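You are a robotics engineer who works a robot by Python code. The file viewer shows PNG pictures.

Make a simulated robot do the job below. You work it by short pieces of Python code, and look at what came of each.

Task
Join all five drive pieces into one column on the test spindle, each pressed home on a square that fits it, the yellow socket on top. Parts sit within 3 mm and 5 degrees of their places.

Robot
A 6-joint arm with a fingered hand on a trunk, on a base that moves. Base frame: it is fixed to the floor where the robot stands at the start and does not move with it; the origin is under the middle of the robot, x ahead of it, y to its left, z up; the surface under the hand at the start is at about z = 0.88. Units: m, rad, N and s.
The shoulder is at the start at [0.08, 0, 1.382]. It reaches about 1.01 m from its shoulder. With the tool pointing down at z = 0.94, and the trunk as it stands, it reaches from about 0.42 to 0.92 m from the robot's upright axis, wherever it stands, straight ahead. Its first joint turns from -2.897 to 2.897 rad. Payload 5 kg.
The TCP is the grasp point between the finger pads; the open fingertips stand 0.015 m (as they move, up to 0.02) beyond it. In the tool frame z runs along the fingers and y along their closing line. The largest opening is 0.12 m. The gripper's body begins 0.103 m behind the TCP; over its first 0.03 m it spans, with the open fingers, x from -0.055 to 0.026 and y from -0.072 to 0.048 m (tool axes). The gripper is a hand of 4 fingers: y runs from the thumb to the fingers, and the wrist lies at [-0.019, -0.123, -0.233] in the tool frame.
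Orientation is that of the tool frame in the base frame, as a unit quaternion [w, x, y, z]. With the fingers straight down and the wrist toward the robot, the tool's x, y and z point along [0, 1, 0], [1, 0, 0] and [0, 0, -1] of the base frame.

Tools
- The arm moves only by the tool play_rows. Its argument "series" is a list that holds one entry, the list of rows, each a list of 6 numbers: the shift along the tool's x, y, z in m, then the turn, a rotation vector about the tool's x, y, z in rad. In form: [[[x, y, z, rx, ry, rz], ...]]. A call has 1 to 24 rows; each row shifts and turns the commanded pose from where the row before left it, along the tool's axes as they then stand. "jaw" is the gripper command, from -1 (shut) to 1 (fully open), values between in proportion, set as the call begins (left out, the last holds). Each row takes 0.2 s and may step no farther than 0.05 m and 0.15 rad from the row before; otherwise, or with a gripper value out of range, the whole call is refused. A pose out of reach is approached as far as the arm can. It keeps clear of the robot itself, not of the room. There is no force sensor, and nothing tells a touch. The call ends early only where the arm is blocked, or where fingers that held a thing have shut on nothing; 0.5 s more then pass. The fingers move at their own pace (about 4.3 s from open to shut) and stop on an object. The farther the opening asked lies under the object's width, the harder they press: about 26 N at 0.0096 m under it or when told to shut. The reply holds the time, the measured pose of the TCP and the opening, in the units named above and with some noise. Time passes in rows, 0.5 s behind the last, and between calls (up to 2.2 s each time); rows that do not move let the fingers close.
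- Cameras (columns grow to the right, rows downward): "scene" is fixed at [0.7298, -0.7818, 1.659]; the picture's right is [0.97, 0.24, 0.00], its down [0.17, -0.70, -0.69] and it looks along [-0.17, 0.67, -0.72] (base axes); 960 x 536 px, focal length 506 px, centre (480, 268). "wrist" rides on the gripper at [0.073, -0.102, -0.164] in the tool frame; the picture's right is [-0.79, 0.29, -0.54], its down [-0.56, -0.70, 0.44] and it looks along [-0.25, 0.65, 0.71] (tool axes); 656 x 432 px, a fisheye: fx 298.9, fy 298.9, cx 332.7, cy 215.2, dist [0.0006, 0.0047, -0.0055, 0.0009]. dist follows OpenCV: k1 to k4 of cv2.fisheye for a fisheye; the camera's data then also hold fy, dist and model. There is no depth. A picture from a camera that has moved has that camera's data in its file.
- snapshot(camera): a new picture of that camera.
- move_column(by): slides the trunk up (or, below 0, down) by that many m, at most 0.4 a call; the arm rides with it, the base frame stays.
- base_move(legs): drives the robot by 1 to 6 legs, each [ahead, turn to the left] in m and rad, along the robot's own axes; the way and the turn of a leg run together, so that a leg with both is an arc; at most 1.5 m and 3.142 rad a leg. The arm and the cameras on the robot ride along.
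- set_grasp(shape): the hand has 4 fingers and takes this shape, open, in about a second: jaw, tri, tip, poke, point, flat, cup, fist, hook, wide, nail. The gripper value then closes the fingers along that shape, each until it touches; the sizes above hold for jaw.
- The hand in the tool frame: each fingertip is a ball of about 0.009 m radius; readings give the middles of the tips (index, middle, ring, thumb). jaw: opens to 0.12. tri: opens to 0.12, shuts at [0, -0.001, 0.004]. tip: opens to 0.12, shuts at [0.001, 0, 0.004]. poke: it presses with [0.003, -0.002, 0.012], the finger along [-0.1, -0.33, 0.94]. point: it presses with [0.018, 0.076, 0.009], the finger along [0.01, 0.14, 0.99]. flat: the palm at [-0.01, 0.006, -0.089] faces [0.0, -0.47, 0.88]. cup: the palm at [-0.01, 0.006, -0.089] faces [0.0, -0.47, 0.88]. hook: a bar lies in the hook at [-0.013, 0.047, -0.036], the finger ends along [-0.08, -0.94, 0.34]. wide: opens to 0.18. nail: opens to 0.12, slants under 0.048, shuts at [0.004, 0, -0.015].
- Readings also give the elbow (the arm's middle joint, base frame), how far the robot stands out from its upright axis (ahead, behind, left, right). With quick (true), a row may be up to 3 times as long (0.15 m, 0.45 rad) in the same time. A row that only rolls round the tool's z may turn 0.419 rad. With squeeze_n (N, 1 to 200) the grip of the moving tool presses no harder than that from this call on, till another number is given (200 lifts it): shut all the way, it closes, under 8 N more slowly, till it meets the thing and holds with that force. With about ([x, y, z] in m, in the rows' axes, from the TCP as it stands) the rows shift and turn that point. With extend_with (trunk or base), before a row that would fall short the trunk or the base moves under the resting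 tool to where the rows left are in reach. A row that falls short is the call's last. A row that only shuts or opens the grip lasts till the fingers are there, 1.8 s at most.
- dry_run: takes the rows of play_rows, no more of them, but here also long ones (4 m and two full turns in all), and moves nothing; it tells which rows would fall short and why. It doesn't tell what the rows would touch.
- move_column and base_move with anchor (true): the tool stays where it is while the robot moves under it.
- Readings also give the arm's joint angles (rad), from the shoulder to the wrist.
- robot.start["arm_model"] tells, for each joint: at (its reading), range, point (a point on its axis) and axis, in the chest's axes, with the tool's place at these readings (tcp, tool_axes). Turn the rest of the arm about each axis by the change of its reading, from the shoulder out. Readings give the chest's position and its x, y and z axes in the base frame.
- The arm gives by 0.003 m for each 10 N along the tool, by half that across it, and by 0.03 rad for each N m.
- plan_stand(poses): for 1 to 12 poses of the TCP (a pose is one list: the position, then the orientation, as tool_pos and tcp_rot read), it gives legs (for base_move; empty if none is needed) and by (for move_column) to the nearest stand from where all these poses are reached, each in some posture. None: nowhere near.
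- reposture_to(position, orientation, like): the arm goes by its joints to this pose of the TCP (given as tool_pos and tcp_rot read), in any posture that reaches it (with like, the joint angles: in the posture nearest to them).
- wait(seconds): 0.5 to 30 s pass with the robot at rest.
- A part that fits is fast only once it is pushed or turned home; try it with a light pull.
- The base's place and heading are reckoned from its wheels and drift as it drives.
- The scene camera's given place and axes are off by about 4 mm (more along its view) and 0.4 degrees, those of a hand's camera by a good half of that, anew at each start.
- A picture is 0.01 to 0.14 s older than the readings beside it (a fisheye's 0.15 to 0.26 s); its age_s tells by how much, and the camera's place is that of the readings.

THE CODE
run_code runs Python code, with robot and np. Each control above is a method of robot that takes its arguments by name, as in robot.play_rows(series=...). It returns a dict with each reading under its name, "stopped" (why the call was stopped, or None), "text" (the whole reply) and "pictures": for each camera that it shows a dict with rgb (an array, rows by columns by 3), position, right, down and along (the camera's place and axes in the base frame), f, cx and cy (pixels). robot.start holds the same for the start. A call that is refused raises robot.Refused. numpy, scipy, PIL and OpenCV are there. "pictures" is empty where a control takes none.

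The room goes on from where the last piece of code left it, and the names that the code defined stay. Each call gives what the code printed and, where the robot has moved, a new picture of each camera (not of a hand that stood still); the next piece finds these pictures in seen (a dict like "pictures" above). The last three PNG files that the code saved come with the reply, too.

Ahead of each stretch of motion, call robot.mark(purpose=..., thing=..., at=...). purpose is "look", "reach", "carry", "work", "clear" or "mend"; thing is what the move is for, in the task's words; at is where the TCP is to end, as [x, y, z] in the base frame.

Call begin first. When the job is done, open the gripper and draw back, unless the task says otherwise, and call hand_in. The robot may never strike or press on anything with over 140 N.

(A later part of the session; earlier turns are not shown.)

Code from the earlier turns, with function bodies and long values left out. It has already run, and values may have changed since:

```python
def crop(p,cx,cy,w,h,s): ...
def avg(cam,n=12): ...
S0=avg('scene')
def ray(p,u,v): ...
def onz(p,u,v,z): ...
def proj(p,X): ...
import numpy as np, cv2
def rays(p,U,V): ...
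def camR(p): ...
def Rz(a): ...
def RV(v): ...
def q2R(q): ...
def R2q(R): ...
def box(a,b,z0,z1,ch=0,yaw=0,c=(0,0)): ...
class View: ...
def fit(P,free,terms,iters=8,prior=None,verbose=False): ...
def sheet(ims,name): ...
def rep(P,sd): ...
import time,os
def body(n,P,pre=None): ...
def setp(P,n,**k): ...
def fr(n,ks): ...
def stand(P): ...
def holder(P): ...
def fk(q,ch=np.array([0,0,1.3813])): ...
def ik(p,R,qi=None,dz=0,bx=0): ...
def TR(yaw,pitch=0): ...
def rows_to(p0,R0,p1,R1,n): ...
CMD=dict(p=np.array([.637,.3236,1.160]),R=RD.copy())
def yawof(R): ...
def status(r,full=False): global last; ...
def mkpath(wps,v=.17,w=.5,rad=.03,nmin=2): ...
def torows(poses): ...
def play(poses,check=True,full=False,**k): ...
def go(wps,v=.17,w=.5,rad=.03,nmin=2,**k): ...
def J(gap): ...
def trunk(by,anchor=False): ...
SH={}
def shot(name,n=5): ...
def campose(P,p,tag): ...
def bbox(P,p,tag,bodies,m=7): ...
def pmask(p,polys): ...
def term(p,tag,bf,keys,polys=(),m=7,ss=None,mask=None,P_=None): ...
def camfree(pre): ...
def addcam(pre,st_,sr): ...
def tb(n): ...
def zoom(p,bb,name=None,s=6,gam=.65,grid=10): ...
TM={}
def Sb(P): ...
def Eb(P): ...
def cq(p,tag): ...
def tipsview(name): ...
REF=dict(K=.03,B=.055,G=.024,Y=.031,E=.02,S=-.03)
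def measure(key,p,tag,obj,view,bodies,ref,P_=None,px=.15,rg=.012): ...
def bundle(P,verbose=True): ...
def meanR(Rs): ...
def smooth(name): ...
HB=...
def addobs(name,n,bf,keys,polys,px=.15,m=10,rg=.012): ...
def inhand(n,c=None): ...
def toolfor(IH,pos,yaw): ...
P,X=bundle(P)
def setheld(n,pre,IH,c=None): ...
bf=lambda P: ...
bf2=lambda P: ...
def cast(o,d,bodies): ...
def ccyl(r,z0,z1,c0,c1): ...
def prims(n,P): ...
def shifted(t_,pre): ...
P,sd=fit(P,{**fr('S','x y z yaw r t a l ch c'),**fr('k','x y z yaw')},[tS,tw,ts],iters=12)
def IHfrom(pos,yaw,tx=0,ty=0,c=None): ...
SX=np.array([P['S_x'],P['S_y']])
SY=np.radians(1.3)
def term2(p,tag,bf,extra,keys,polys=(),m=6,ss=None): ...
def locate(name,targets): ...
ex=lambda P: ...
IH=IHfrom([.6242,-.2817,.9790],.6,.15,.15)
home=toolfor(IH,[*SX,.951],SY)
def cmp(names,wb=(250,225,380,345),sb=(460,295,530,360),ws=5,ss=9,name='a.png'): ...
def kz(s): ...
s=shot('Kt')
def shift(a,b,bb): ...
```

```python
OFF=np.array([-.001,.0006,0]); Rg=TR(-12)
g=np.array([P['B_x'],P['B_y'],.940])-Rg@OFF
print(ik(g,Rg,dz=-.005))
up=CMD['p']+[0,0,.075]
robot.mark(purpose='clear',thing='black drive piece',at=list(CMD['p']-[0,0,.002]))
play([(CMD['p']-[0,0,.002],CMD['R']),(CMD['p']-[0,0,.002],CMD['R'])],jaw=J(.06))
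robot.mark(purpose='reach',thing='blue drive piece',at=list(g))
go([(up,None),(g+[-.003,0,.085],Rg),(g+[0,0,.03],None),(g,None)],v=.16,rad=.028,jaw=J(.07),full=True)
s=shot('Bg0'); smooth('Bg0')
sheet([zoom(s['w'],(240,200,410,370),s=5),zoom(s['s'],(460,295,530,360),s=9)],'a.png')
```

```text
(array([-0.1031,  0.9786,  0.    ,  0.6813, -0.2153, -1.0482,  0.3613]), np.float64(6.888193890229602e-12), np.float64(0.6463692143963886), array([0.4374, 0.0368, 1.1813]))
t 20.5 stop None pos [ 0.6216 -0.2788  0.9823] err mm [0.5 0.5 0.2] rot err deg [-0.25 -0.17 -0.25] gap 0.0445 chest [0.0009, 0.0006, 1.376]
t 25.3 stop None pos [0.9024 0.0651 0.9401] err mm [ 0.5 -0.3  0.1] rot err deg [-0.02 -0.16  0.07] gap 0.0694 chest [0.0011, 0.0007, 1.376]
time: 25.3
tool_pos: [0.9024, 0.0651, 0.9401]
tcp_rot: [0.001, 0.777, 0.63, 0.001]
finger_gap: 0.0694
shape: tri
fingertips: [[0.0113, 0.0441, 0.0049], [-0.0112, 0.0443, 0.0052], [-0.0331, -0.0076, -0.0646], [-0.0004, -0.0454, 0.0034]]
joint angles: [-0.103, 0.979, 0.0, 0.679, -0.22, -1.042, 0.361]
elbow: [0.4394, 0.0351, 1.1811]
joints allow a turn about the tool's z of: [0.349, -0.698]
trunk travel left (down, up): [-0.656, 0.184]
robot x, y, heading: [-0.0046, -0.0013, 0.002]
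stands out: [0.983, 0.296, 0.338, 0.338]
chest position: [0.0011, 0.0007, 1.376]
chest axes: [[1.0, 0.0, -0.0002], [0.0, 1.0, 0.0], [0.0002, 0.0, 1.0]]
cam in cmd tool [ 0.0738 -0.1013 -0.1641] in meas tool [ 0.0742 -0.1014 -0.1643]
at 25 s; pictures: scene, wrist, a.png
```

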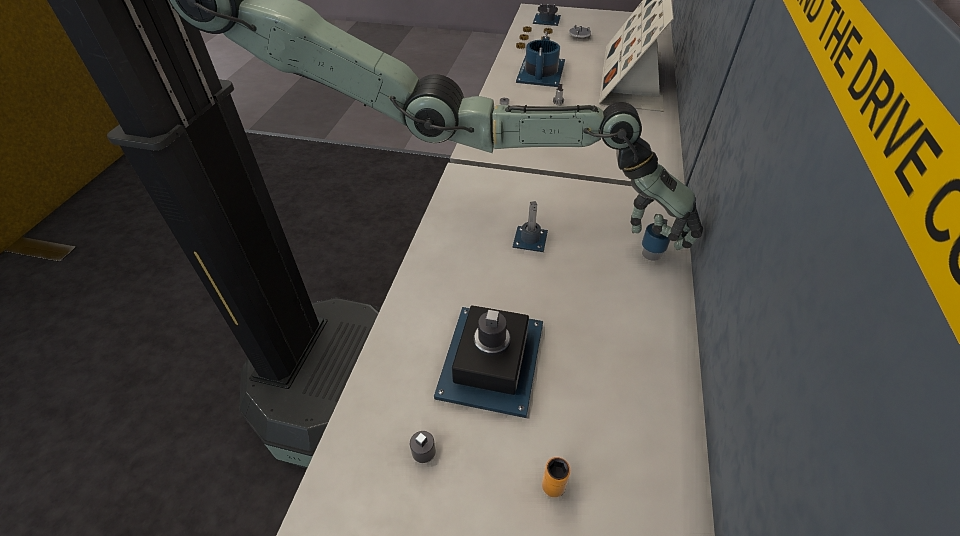

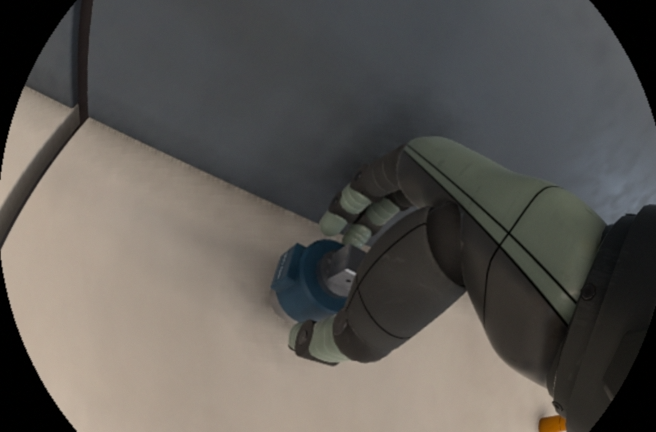

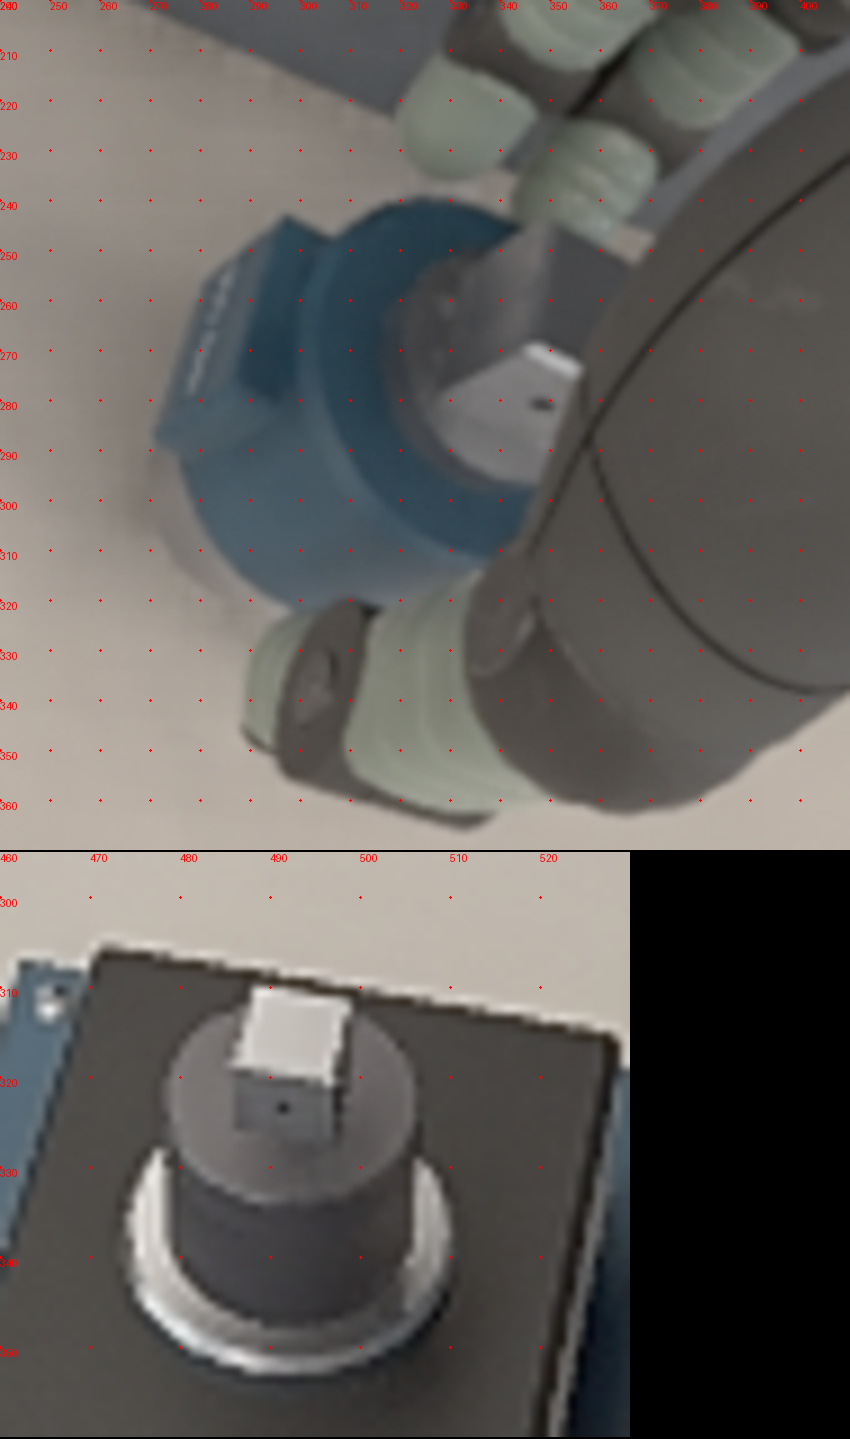

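```python
t=time.time()
HB0=HB+[(286,330),(294,321),(310,317),(322,315),(335,311),(343,307),(352,283),(355,270),(364,256),(350,247),(340,247),(338,237),(320,234),(316,222)]
ims=[addobs('Bg0','B',tb('B'),['B'],[HB0])]
print(inhand('B')[0])
play([(CMD['p'],CMD['R'])],jaw=-1); print(last['fingertips'])
s=shot('Bg1'); smooth('Bg1')
tt=[shifted(TM[k],'u'+k) for k in('sB','KpreB','Bg0B','KhB')]
P,sd=fit(P,fr('uBg0B','x y'),tt[2:3],iters=5)
F=fr('B','yaw r0 h0 r h1 r2 h a l ch c dw dr d0 d1')
for k in('sB','KpreB','Bg0B','KhB'): F.update(fr('u'+k,'x y'))
P,sd=fit(P,F,tt,iters=8); rep(P,sd); print([t_[0].rms for t_ in tt],time.time()-t)
sheet([t_[0].show(400) for t_ in tt],'b.png')
cmp(['Bg0','Bg1'],sb=(625,205,695,270))
```

```text
Bg0B {'a': np.float64(-0.52), 'b': np.float64(0.89), 'd': np.float64(-2.06)} 3.2
[-0.001   0.0006  0.0592]
t 27.2 stop None pos [0.9023 0.0653 0.9399] err mm [ 0.4 -0.1 -0.1] rot err deg [-0.02 -0.16 -0.02] gap 0.0427 chest [0.0012, 0.0008, 1.376]
[[0.0109, 0.0305, 0.0048], [-0.0121, 0.0308, 0.005], [-0.033, -0.0078, -0.0722], [-0.0002, -0.0342, 0.0027]]
cam in cmd tool [ 0.0738 -0.1014 -0.164 ] in meas tool [ 0.0738 -0.1014 -0.1644]
B_yaw=-4.91±0.07°  B_r0=20.27±0.10  B_h0=27.22±0.12  B_r=26.68±0.02  B_h1=68.94±0.09  B_r2=16.67±0.05  B_h=74.91±0.11  B_a=19.20±0.04  B_l=20.21±0.09  B_ch=1.15±0.03  B_c=1.79±0.06  B_dw=26.92±0.07  B_dr=30.39±0.04  B_d0=34.44±0.20  B_d1=61.61±0.10  usB_x=-0.11±0.05  usB_y=0.16±0.07  uKpreB_x=-0.05±0.04  uKpreB_y=-0.05±0.03  uBg0B_x=1.09±0.05  uBg0B_y=0.11±0.03  uKhB_x=0.14±0.14  uKhB_y=-0.13±0.17
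[np.float64(5.121167523413929), np.float64(3.0229918214094416), np.float64(2.6812610310990928), np.float64(8.685350603357564)] 45.67021632194519
at 27 s; pictures: scene, wrist, b.png, a.png
```

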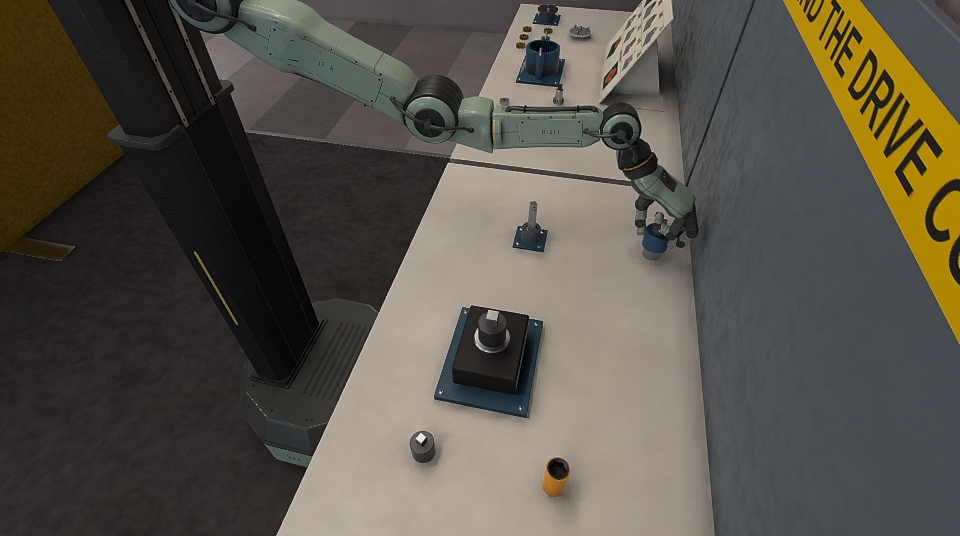

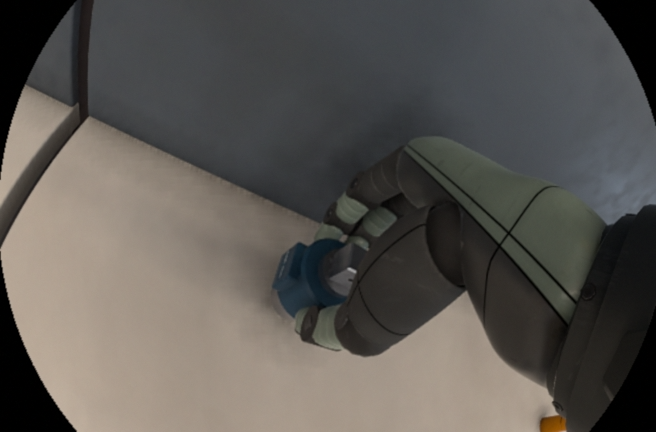

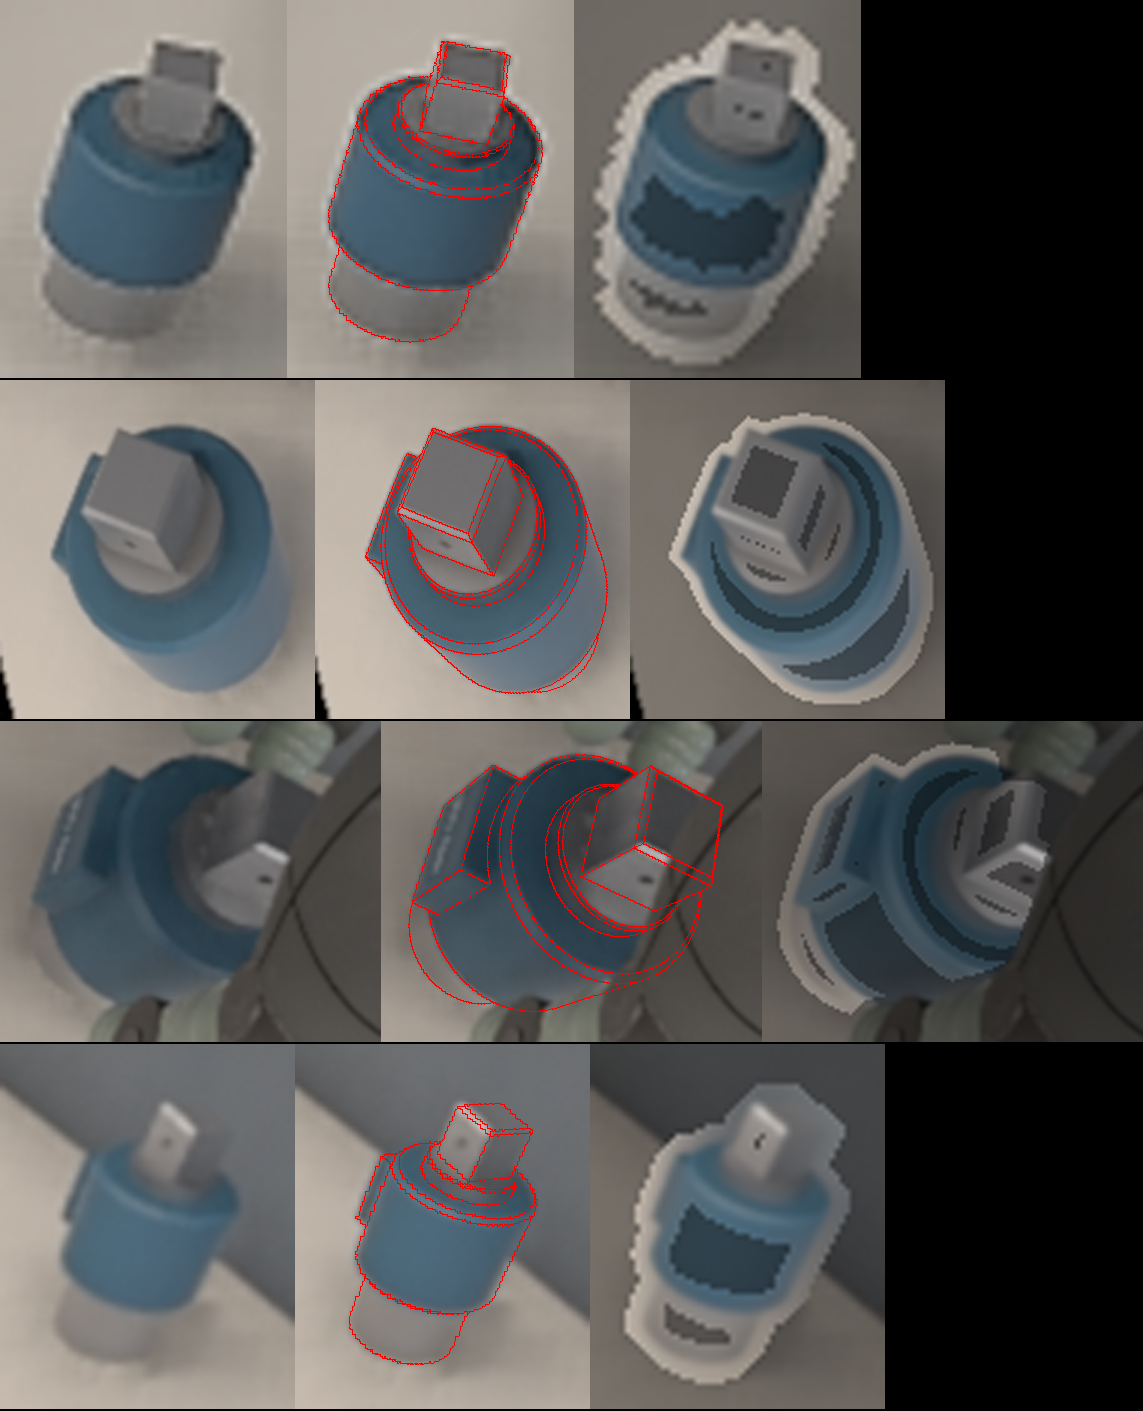

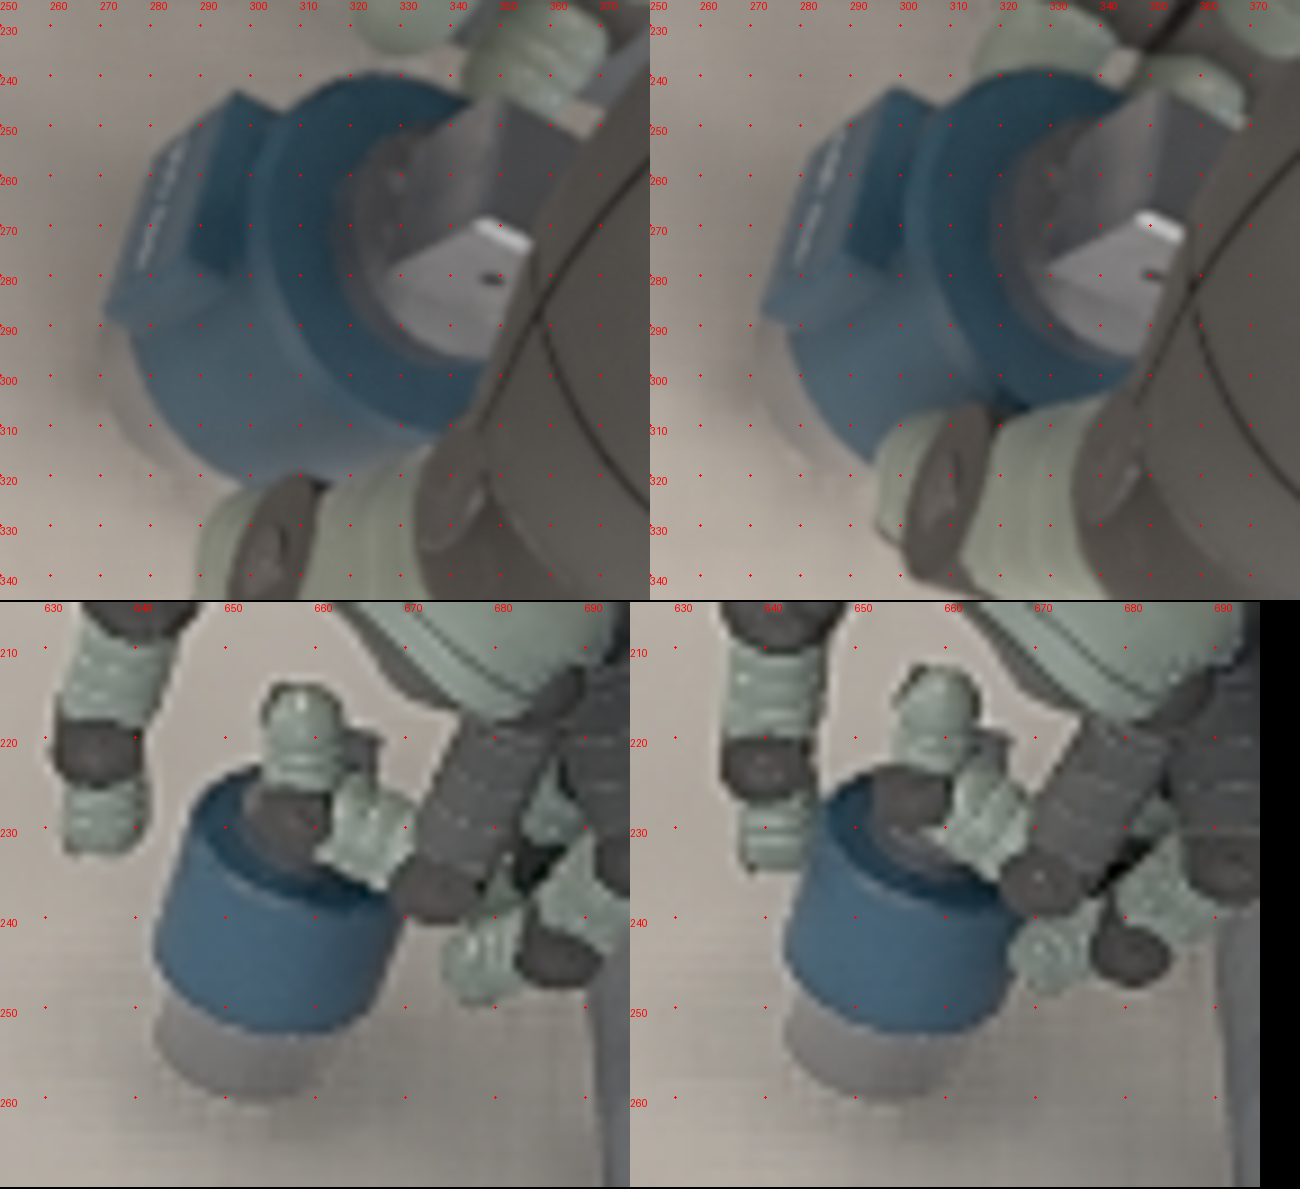

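```python
setp(P,'k',x=SX[0],y=SX[1],z=.9505,yaw=SY,tx=0,ty=0)
sK=SH['Bg1']['s']
tK=term2(sK,'s',bf,ex,['S','k'],m=4)
Q,sd=fit(P,fr('k','x z yaw'),[tK],iters=8); rep(Q,sd)
sheet([tK[0].show(400)],'b.png')
P['k_z']=.9507
IH=inhand('B'); IH=(IH[0]+[0,0,.001],IH[1])
topK=P['k_z']+P['K_h']+P['K_l']; print(topK)
hp,hR=toolfor(IH,[*SX,topK+.011],SY); print(ik(hp,hR,dz=.085))
robot.mark(purpose='carry',thing='blue drive piece',at=list(hp-[0,0,.031]))
trunk(.09)
go([(hp+[.045,.055,.022],hR),(hp+[0,0,.018],None),(hp,None)],rad=.03)
s=shot('Bh'); smooth('Bh'); print(last['fingertips'])
sheet([zoom(s['w'],(220,215,390,360),s=6),zoom(s['s'],(450,255,545,360),s=8)],'a.png')
```

```text
k_x=624.07±0.04  k_z=950.95±0.07  k_yaw=0.87±0.43°
1.0105686043097961
(array([ 0.6009,  0.4854,  0.    ,  1.7888,  0.2944, -1.6851, -0.3768]), np.float64(8.411401425440187e-09), np.float64(0.32204654790455245), array([ 0.2648, -0.1269,  1.1243]))
t 28.8 stop None pos [0.9045 0.0646 1.0271] err mm [ 2.6 -0.8 -2.9] rot err deg [-0.02 -0.16 -0.02] gap 0.0421 chest [0.0013, -0.0007, 1.466]
t 33.1 stop None pos [ 0.6237 -0.2808  1.0815] err mm [ 0.2 -0.1 -0.2] rot err deg [ 0.17  0.15 -0.05] gap 0.0413 chest [-0.0004, -0.0006, 1.4662]
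cam in cmd tool [ 0.0741 -0.1005 -0.1645] in meas tool [ 0.0745 -0.1012 -0.1642]
[[0.0109, 0.0305, 0.0048], [-0.012, 0.0302, 0.0045], [-0.0335, -0.0051, -0.0787], [-0.0002, -0.0342, 0.0027]]
at 33 s; pictures: scene, wrist, b.png, a.png
```

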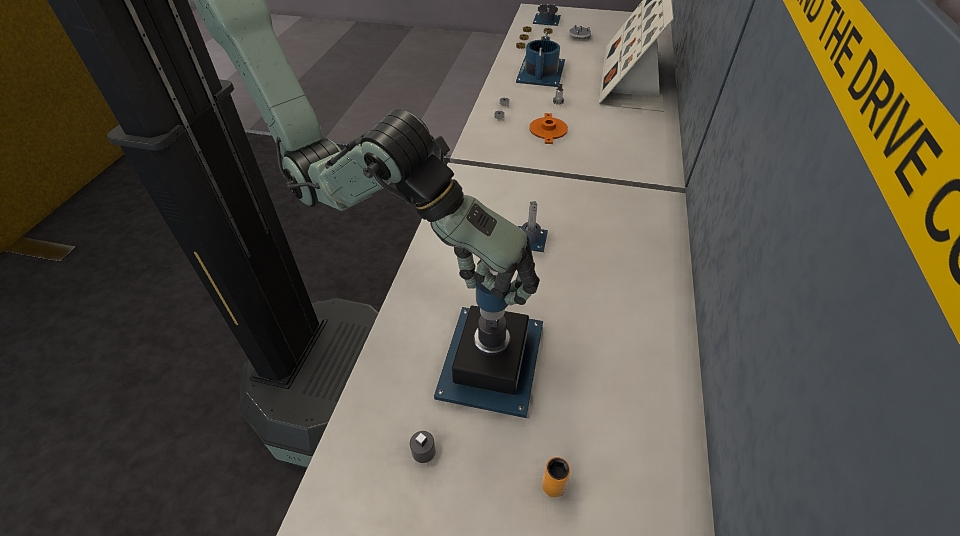

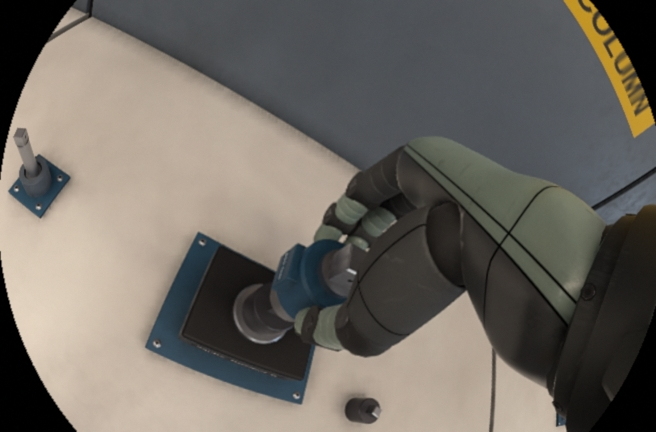

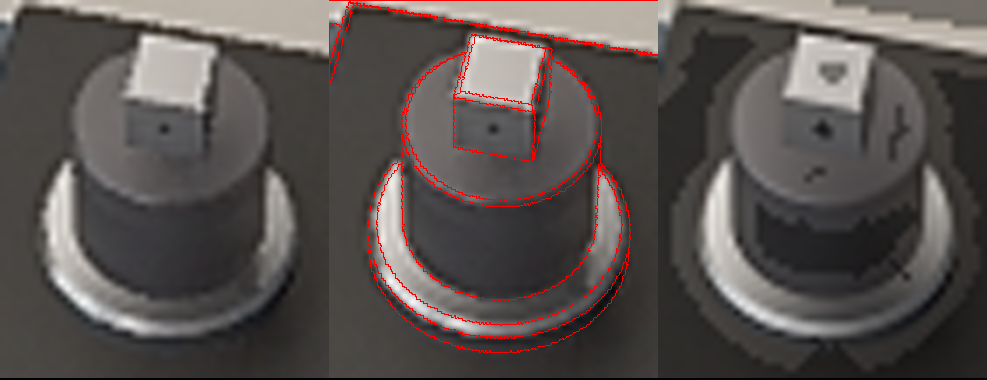

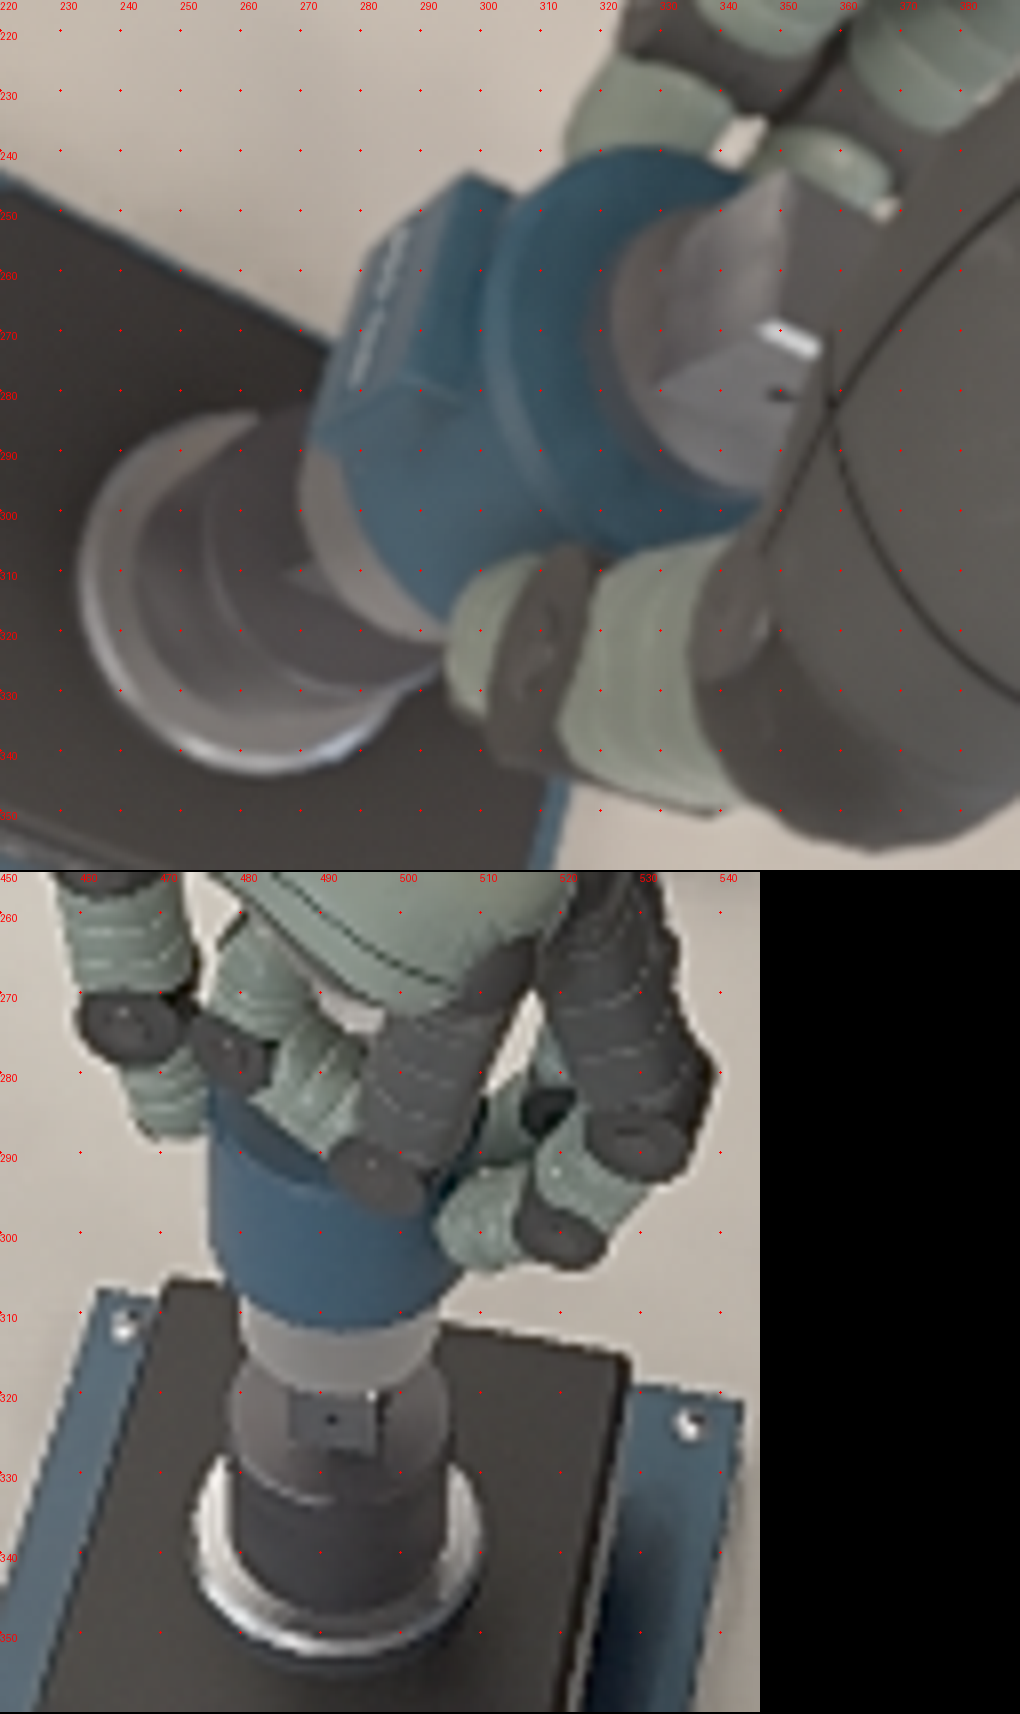

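```python
t=time.time()
HBh=HB[:-2]+[(300,344),(292,330),(292,317),(298,307),(312,303),(322,304),(344,300),(353,278),(356,268),(364,254),(351,247),(342,247),(335,243),(322,243),(315,247),(311,240),(318,222)]
KPb=[(228,305),(245,280),(270,270),(280,250),(297,240),(360,240),(360,330),(290,340),(265,348),(240,335)]
addobs('Bh','E',Eb,['E'],[]);addobs('Bh','S',Sb,['S'],[HBh,[(240,305),(250,285),(270,270),(280,250),(297,240),(360,240),(360,330),(290,334),(265,337),(245,326)]])
locate('Bh',X)
setheld('B','b',IH)
bfB=lambda P:[body('S',P),body('K',P,'k'),body('B',P,'b')]
tw=term2(s['w'],'Bh',bfB,ex,['S','k','b'],[HBh],ss=3)
ts=term2(s['s'],'s',bfB,ex,['S','k','b'],[[(460,250),(460,289),(475,289),(477,281),(484,286),(491,293),(498,298),(503,298),(506,304),(520,307),(520,250)]],m=4)
Q,sd=fit(P,{**fr('b','x y z yaw tx ty')},[tw,ts],iters=10); rep(Q,sd); print([t_[0].rms for t_ in (tw,ts)])
Q,sd=fit(Q,{**fr('b','x y z yaw tx ty'),**fr('nBh','x y')},[tw,ts],iters=8); rep(Q,sd); print([t_[0].rms for t_ in (tw,ts)])
sheet([t_[0].show(500) for t_ in(tw,ts)],'a.png'); print(time.time()-t); Qb=Q
# grey piece
u=proj(S0,[P['G_x'],P['G_y'],.88]); g_=onz(cq(S0,'s'),*u,P['tb_z']); setp(P,'G',x=g_[0],y=g_[1],z=g_[2],h=.036)
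TM['sG']=term(S0,'s',tb('G'),['G'],m=5); TM['BhG']=term(s['w'],'Bh',tb('G'),['G'],m=8)
P,sd=fit(P,fr('G','x y yaw r h a l'),[TM['sG'],TM['BhG']],iters=10); rep(P,sd)
sheet([TM[k][0].show(400) for k in('sG','BhG')],'b.png')
```

```text
BhE {'a': np.float64(-0.29), 'b': np.float64(-0.11), 'd': np.float64(0.57)} 5.2
BhS {'a': np.float64(-0.23), 'b': np.float64(0.06), 'd': np.float64(0.6)} 5.8
shot [ 0.1803  0.0039 -0.0163] [-0.008   0.0292  0.0066] 0.13968989494478326
b_x=624.09±0.05  b_y=-281.56±0.05  b_z=1021.68±0.06  b_yaw=1.75±0.14°  b_tx=-0.18±0.07°  b_ty=-0.09±0.06°
[np.float64(4.717267275047426), np.float64(9.183320497046463)]
b_x=624.09±0.05  b_y=-281.56±0.06  b_z=1021.68±0.07  b_yaw=1.75±0.14°  b_tx=-0.18±0.07°  b_ty=-0.09±0.06°  nBh_x=0.18±0.04  nBh_y=0.00±0.03
[np.float64(4.760168828166459), np.float64(9.256441500913935)]
13.952312707901001
G_x=557.50±0.04  G_y=-474.23±0.04  G_yaw=67.53±0.45°  G_r=19.04±0.04  G_h=31.55±0.11  G_a=13.29±0.08  G_l=15.02±0.13
at 33 s; pictures: a.png, b.png
```

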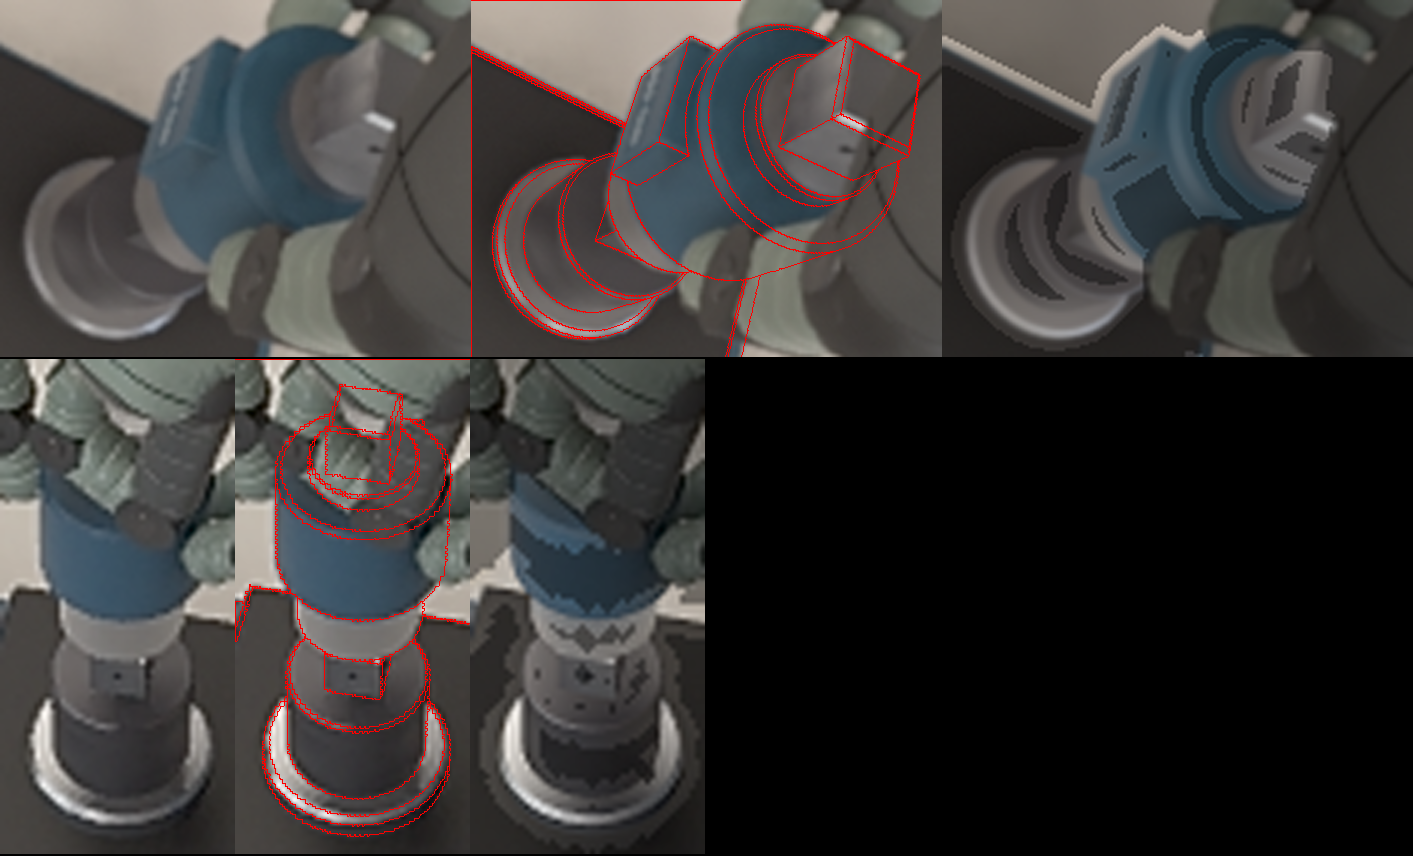

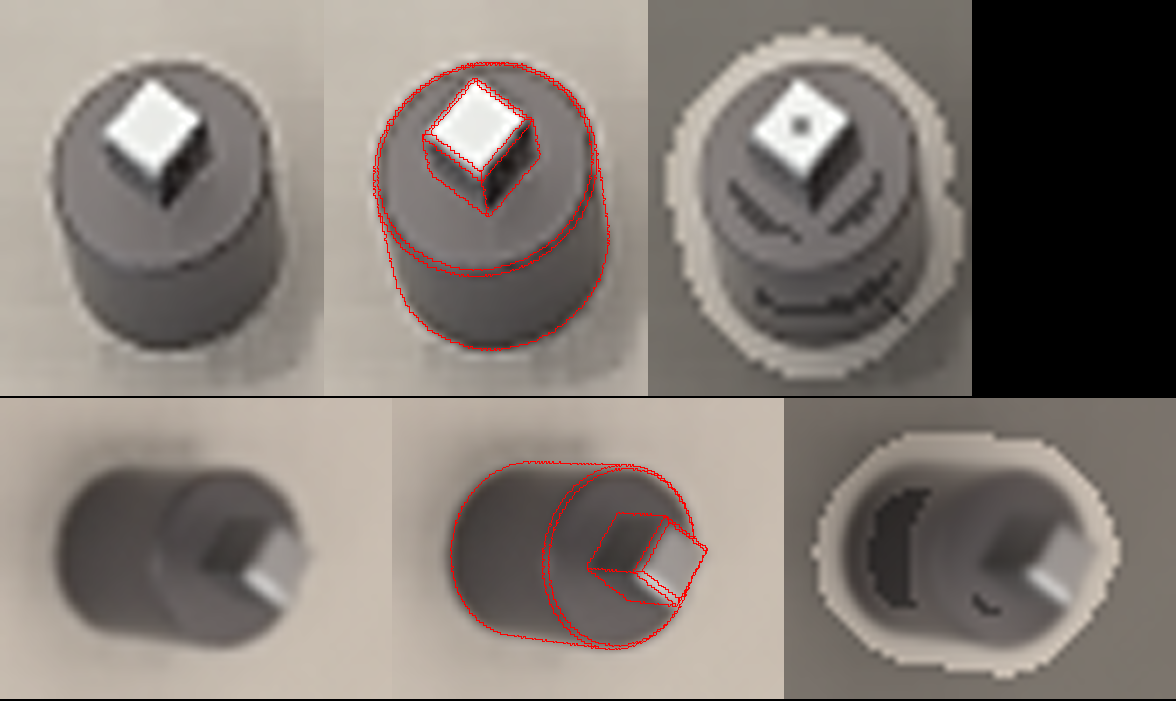

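```python
IH=IHfrom([.62409,-.28156,1.0217],1.75,-.18,-.09)
zB=P['k_z']+P['K_h']; SYk=np.radians(1.2)
robot.mark(purpose='work',thing='blue drive piece',at=list(toolfor(IH,[*SX,zB],SYk)[0]))
r=go([toolfor(IH,[*SX,topK+.004],SYk),toolfor(IH,[*SX,topK-.006],SYk)],v=.03,nmin=3,rad=.001)
if r['tool_pos'][2]-CMD['p'][2]<.002:
    go([toolfor(IH,[*SX,zB-.007],SYk)],v=.025,nmin=3)
s=shot('Bp'); smooth('Bp'); print(last['fingertips'])
cmp(['Bh','Bp'],wb=(230,225,370,350),sb=(460,280,530,360))
setp(P,'b',x=SX[0],y=SX[1],z=zB,yaw=SYk,tx=0,ty=0)
def bz(s):
    ts=term2(s['s'],'s',bfB,ex,['S','k','b'],[np.array([(460,230),(460,289),(475,289),(477,281),(484,286),(491,293),(498,298),(503,298),(506,304),(520,307),(520,230)])+[0,13]],m=4)
    Q,sd=fit(P,fr('b','x z'),[ts],iters=8); rep(Q,sd); return ts[0].show(500)
print(zB); sheet([bz(s)],'b.png')
```

```text
t 34.4 stop None pos [ 0.6247 -0.2804  1.0655] err mm [1.1 0.7 0.9] rot err deg [-0.02 -0.1   0.18] gap 0.041 chest [-0.0001, -0.0006, 1.4662]
t 35.9 stop None pos [ 0.6237 -0.281   1.0523] err mm [0.1 0.1 8.9] rot err deg [-0.03 -0.26  0.02] gap 0.0415 chest [-0.0006, -0.0004, 1.4663]
cam in cmd tool [ 0.0741 -0.1022 -0.1726] in meas tool [ 0.0739 -0.1016 -0.1642]
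[[0.0124, 0.0303, 0.006], [-0.012, 0.0302, 0.0045], [-0.0335, -0.0051, -0.0787], [-0.0004, -0.035, 0.0042]]
0.9903720049939928
b_x=623.83±0.08  b_z=991.58±0.12
at 36 s; pictures: scene, wrist, a.png, b.png
```

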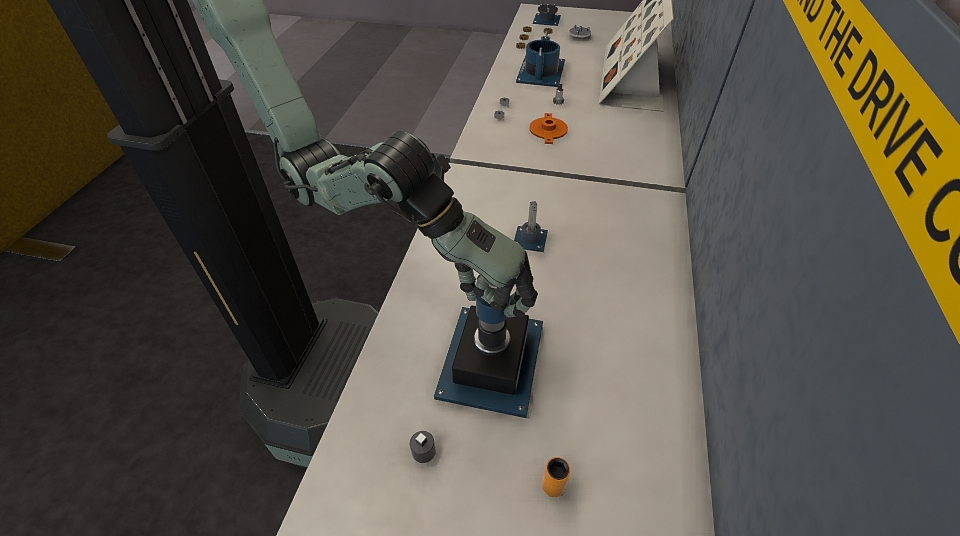

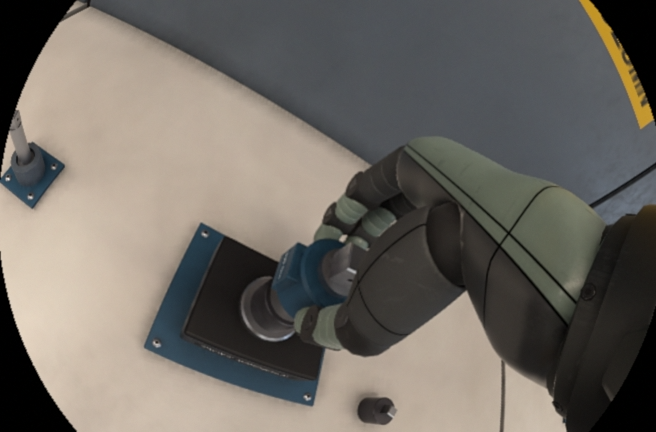

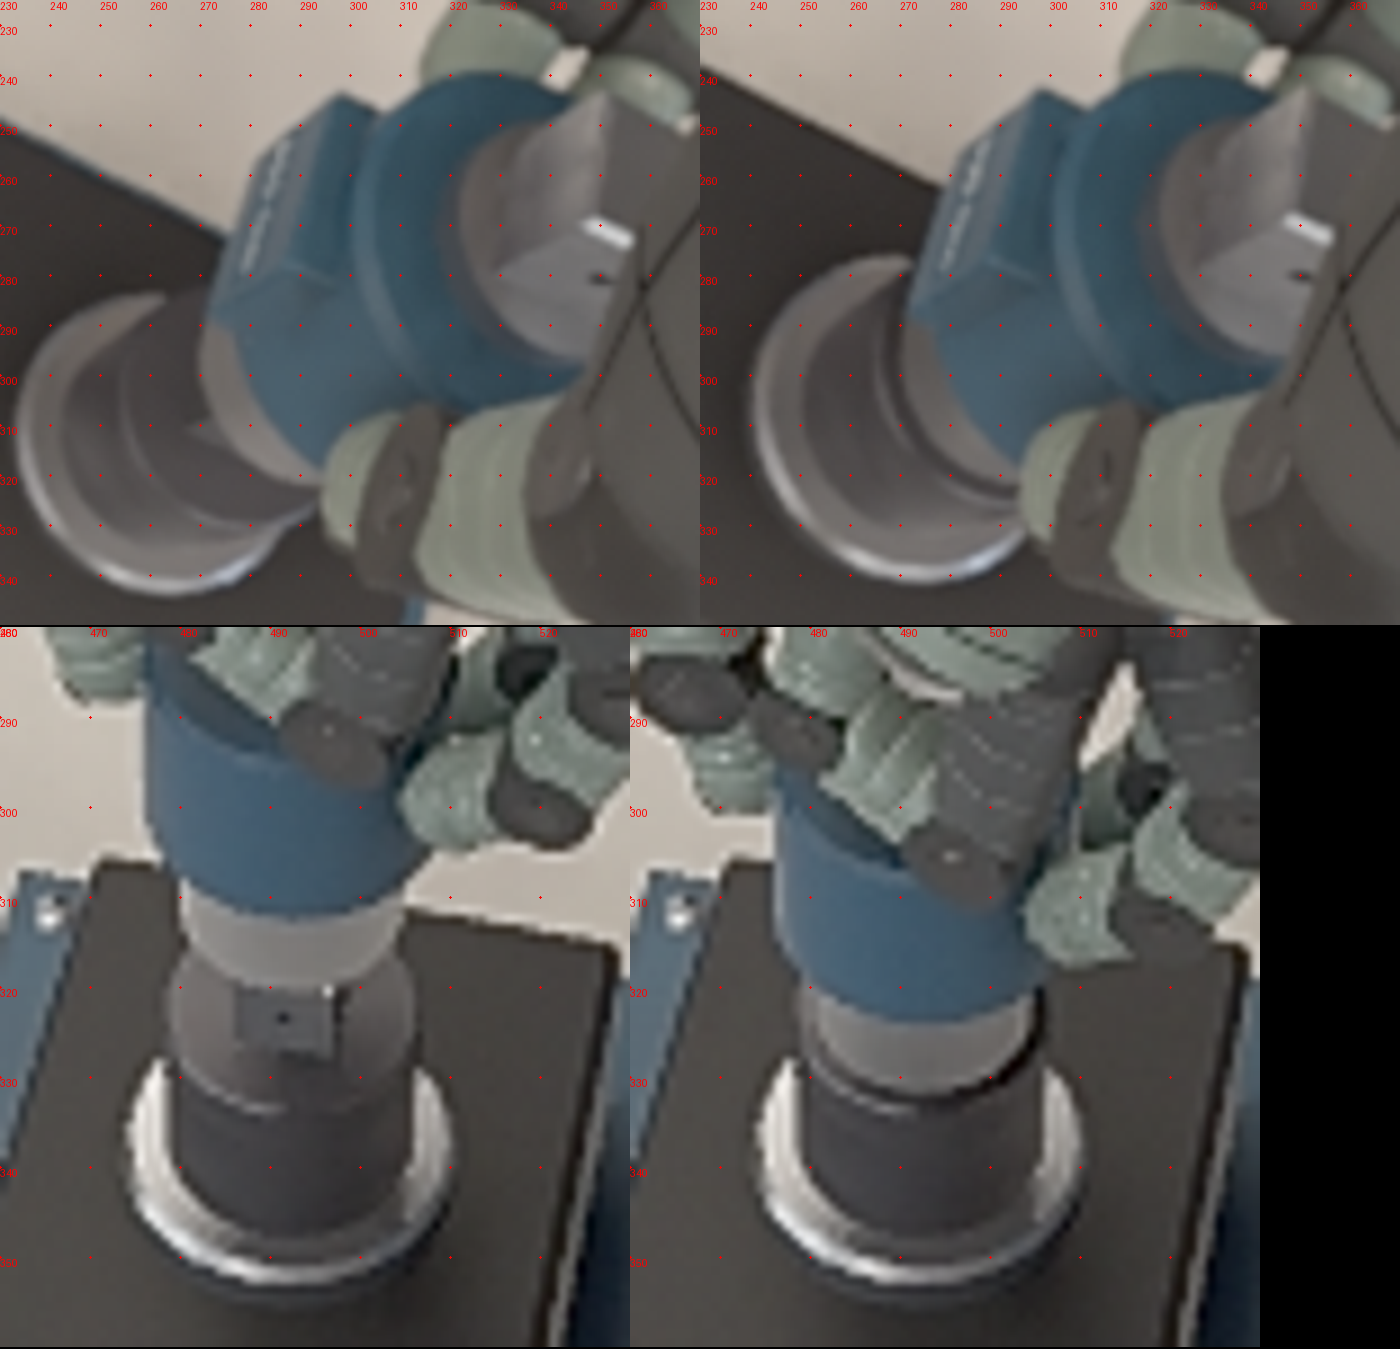

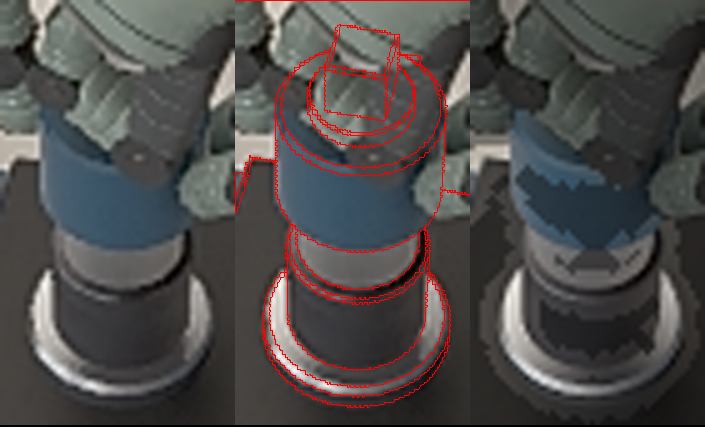

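```python
go([toolfor(IH,[*SX,.9943],SYk)],v=.025,nmin=3)
s=shot('Bt'); smooth('Bt'); print(last['fingertips']); bz(s)
print(shift(SH['Bp']['s'],SH['Bt']['s'],(480,318,503,330)))
print(shift(SH['Bp']['w'],SH['Bt']['w'],(236,290,258,335)),shift(SH['Bp']['w'],SH['Bt']['w'],(280,250,345,295)))
addobs('Bt','S',Sb,['S'],[HBh,[(245,305),(255,280),(270,270),(280,250),(297,240),(360,240),(360,330),(290,334),(265,337),(250,326)]])
locate('Bt',X)
TM['BtG']=term(s['w'],'Bt',tb('G'),['G'],m=8)
P['G_h']=.035;P['G_r']=.0185;P['G_l']=.014;P['G_a']=.0128
ks=('sG','BhG','BtG'); tt=[shifted(TM[k],'u'+k) for k in ks]; F={}
for k in ks: F.update(fr('u'+k,'x y'))
P,sd=fit(P,F,tt,iters=6)
P,sd=fit(P,{**fr('G','yaw r h a l ch c'),**F},tt,iters=10); rep(P,sd)
sheet([TM[k][0].show(400) for k in ks],'b.png')
for k in ks:
    t_=TM[k]; bs=t_[1](P)[0]; measure(k,t_[0].p,k[:-1],'G',t_[0],bs,bs[0][0]+[0,0,REF['G']])
P2,X2=bundle(P)
```

```text
t 36.9 stop None pos [ 0.6239 -0.2805  1.0524] err mm [ 0.3  0.6 -1.9] rot err deg [0.08 0.14 0.02] gap 0.0411 chest [0.0016, -0.0, 1.4665]
cam in cmd tool [ 0.0741 -0.1008 -0.1638] in meas tool [ 0.0736 -0.1015 -0.1655]
[[0.0124, 0.0303, 0.006], [-0.0116, 0.0311, 0.0046], [-0.0335, -0.0051, -0.0787], [-0.0004, -0.035, 0.0042]]
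b_x=623.88±0.08  b_z=991.61±0.13
(array([-0.02, -0.02]), 0.992)
(array([ 0.25, -0.26]), 0.997) (array([-0.35,  0.45]), 0.995)
BtS {'a': np.float64(-0.61), 'b': np.float64(0.11), 'd': np.float64(0.61)} 6.9
shot [ 0.2983  0.1756 -0.0415] [-0.0273  0.0414 -0.0209] 0.3419379095670987
G_yaw=66.76±0.33°  G_r=18.60±0.04  G_h=34.15±0.16  G_a=12.71±0.08  G_l=14.51±0.13  G_ch=0.90±0.05  G_c=1.12±0.11  usG_x=-0.40±0.04  usG_y=-1.00±0.05  uBhG_x=1.20±0.08  uBhG_y=-0.57±0.07  uBtG_x=0.86±0.08  uBtG_y=-0.38±0.06
sG {'a': np.float64(0.14), 'b': np.float64(0.86), 'd': np.float64(-4.53)} 5.8
BhG {'a': np.float64(0.64), 'b': np.float64(1.29), 'd': np.float64(3.84)} 3.2
BtG {'a': np.float64(0.39), 'b': np.float64(0.76), 'd': np.float64(0.67)} 3.5
sK 0.05 -0.4 | sB 0.01 -0.7 | sY 0.02 0.6 | KpreK 0.05 -0.2 | KpreB 0.04 -0.4 | KpreY 0.09 0.5 | sS 0.11 -0.2 | sE 0.1 -0.1 | 0E 0.05 -0.4 | 0Y 0.17 0.2 | 0S 0.34 -1.2 | Kg0K 0.04 0.8 | Kg0B 0.17 -0.2 | KhE 0.04 -0.1 | KhB 0.07 -0.1 | KhS 0.04 -0.4 | KnE 0.03 -0.0 | KnB 0.16 2.2 | KnS 0.05 -0.5 | Bg0B 0.02 1.0 | BhE 0.04 -0.1 | BhS 0.11 -0.4 | BtS 0.02 -0.5 | sG 0.09 0.6 | BhG 0.11 -0.8 | BtG 0.02 -0.2 | 
chi2 24.483576614772993
cs_x=-1.56±2.26  cs_y=-0.99±2.49  cs_z=-2.40±1.92  cs_rx=-0.17±0.12°  cs_ry=-0.03±0.12°  cs_rz=0.30±0.10°  cw_x=1.02±1.44  cw_y=0.00±1.34  cw_z=1.34±1.48  cw_rx=0.12±0.08°  cw_ry=-0.02±0.09°  cw_rz=-0.22±0.08°  tb_z=880.20±1.75
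B [0.9017 0.0641 0.8802] [1.3 1.2 1.8]
E [0.6368 0.0479 0.8844] [1.4 1.2 1.8]
G [ 0.5569 -0.4741  0.88  ] [1.2 1.1 1.8]
K [ 0.9109 -0.1326  0.8803] [1.2 1.2 1.8]
S [ 0.6237 -0.282   0.9516] [1.2 1.1 1.8]
Y [ 0.7644 -0.4782  0.8803] [1.2 1.1 1.8]
at 37 s; pictures: scene, wrist, b.png
```

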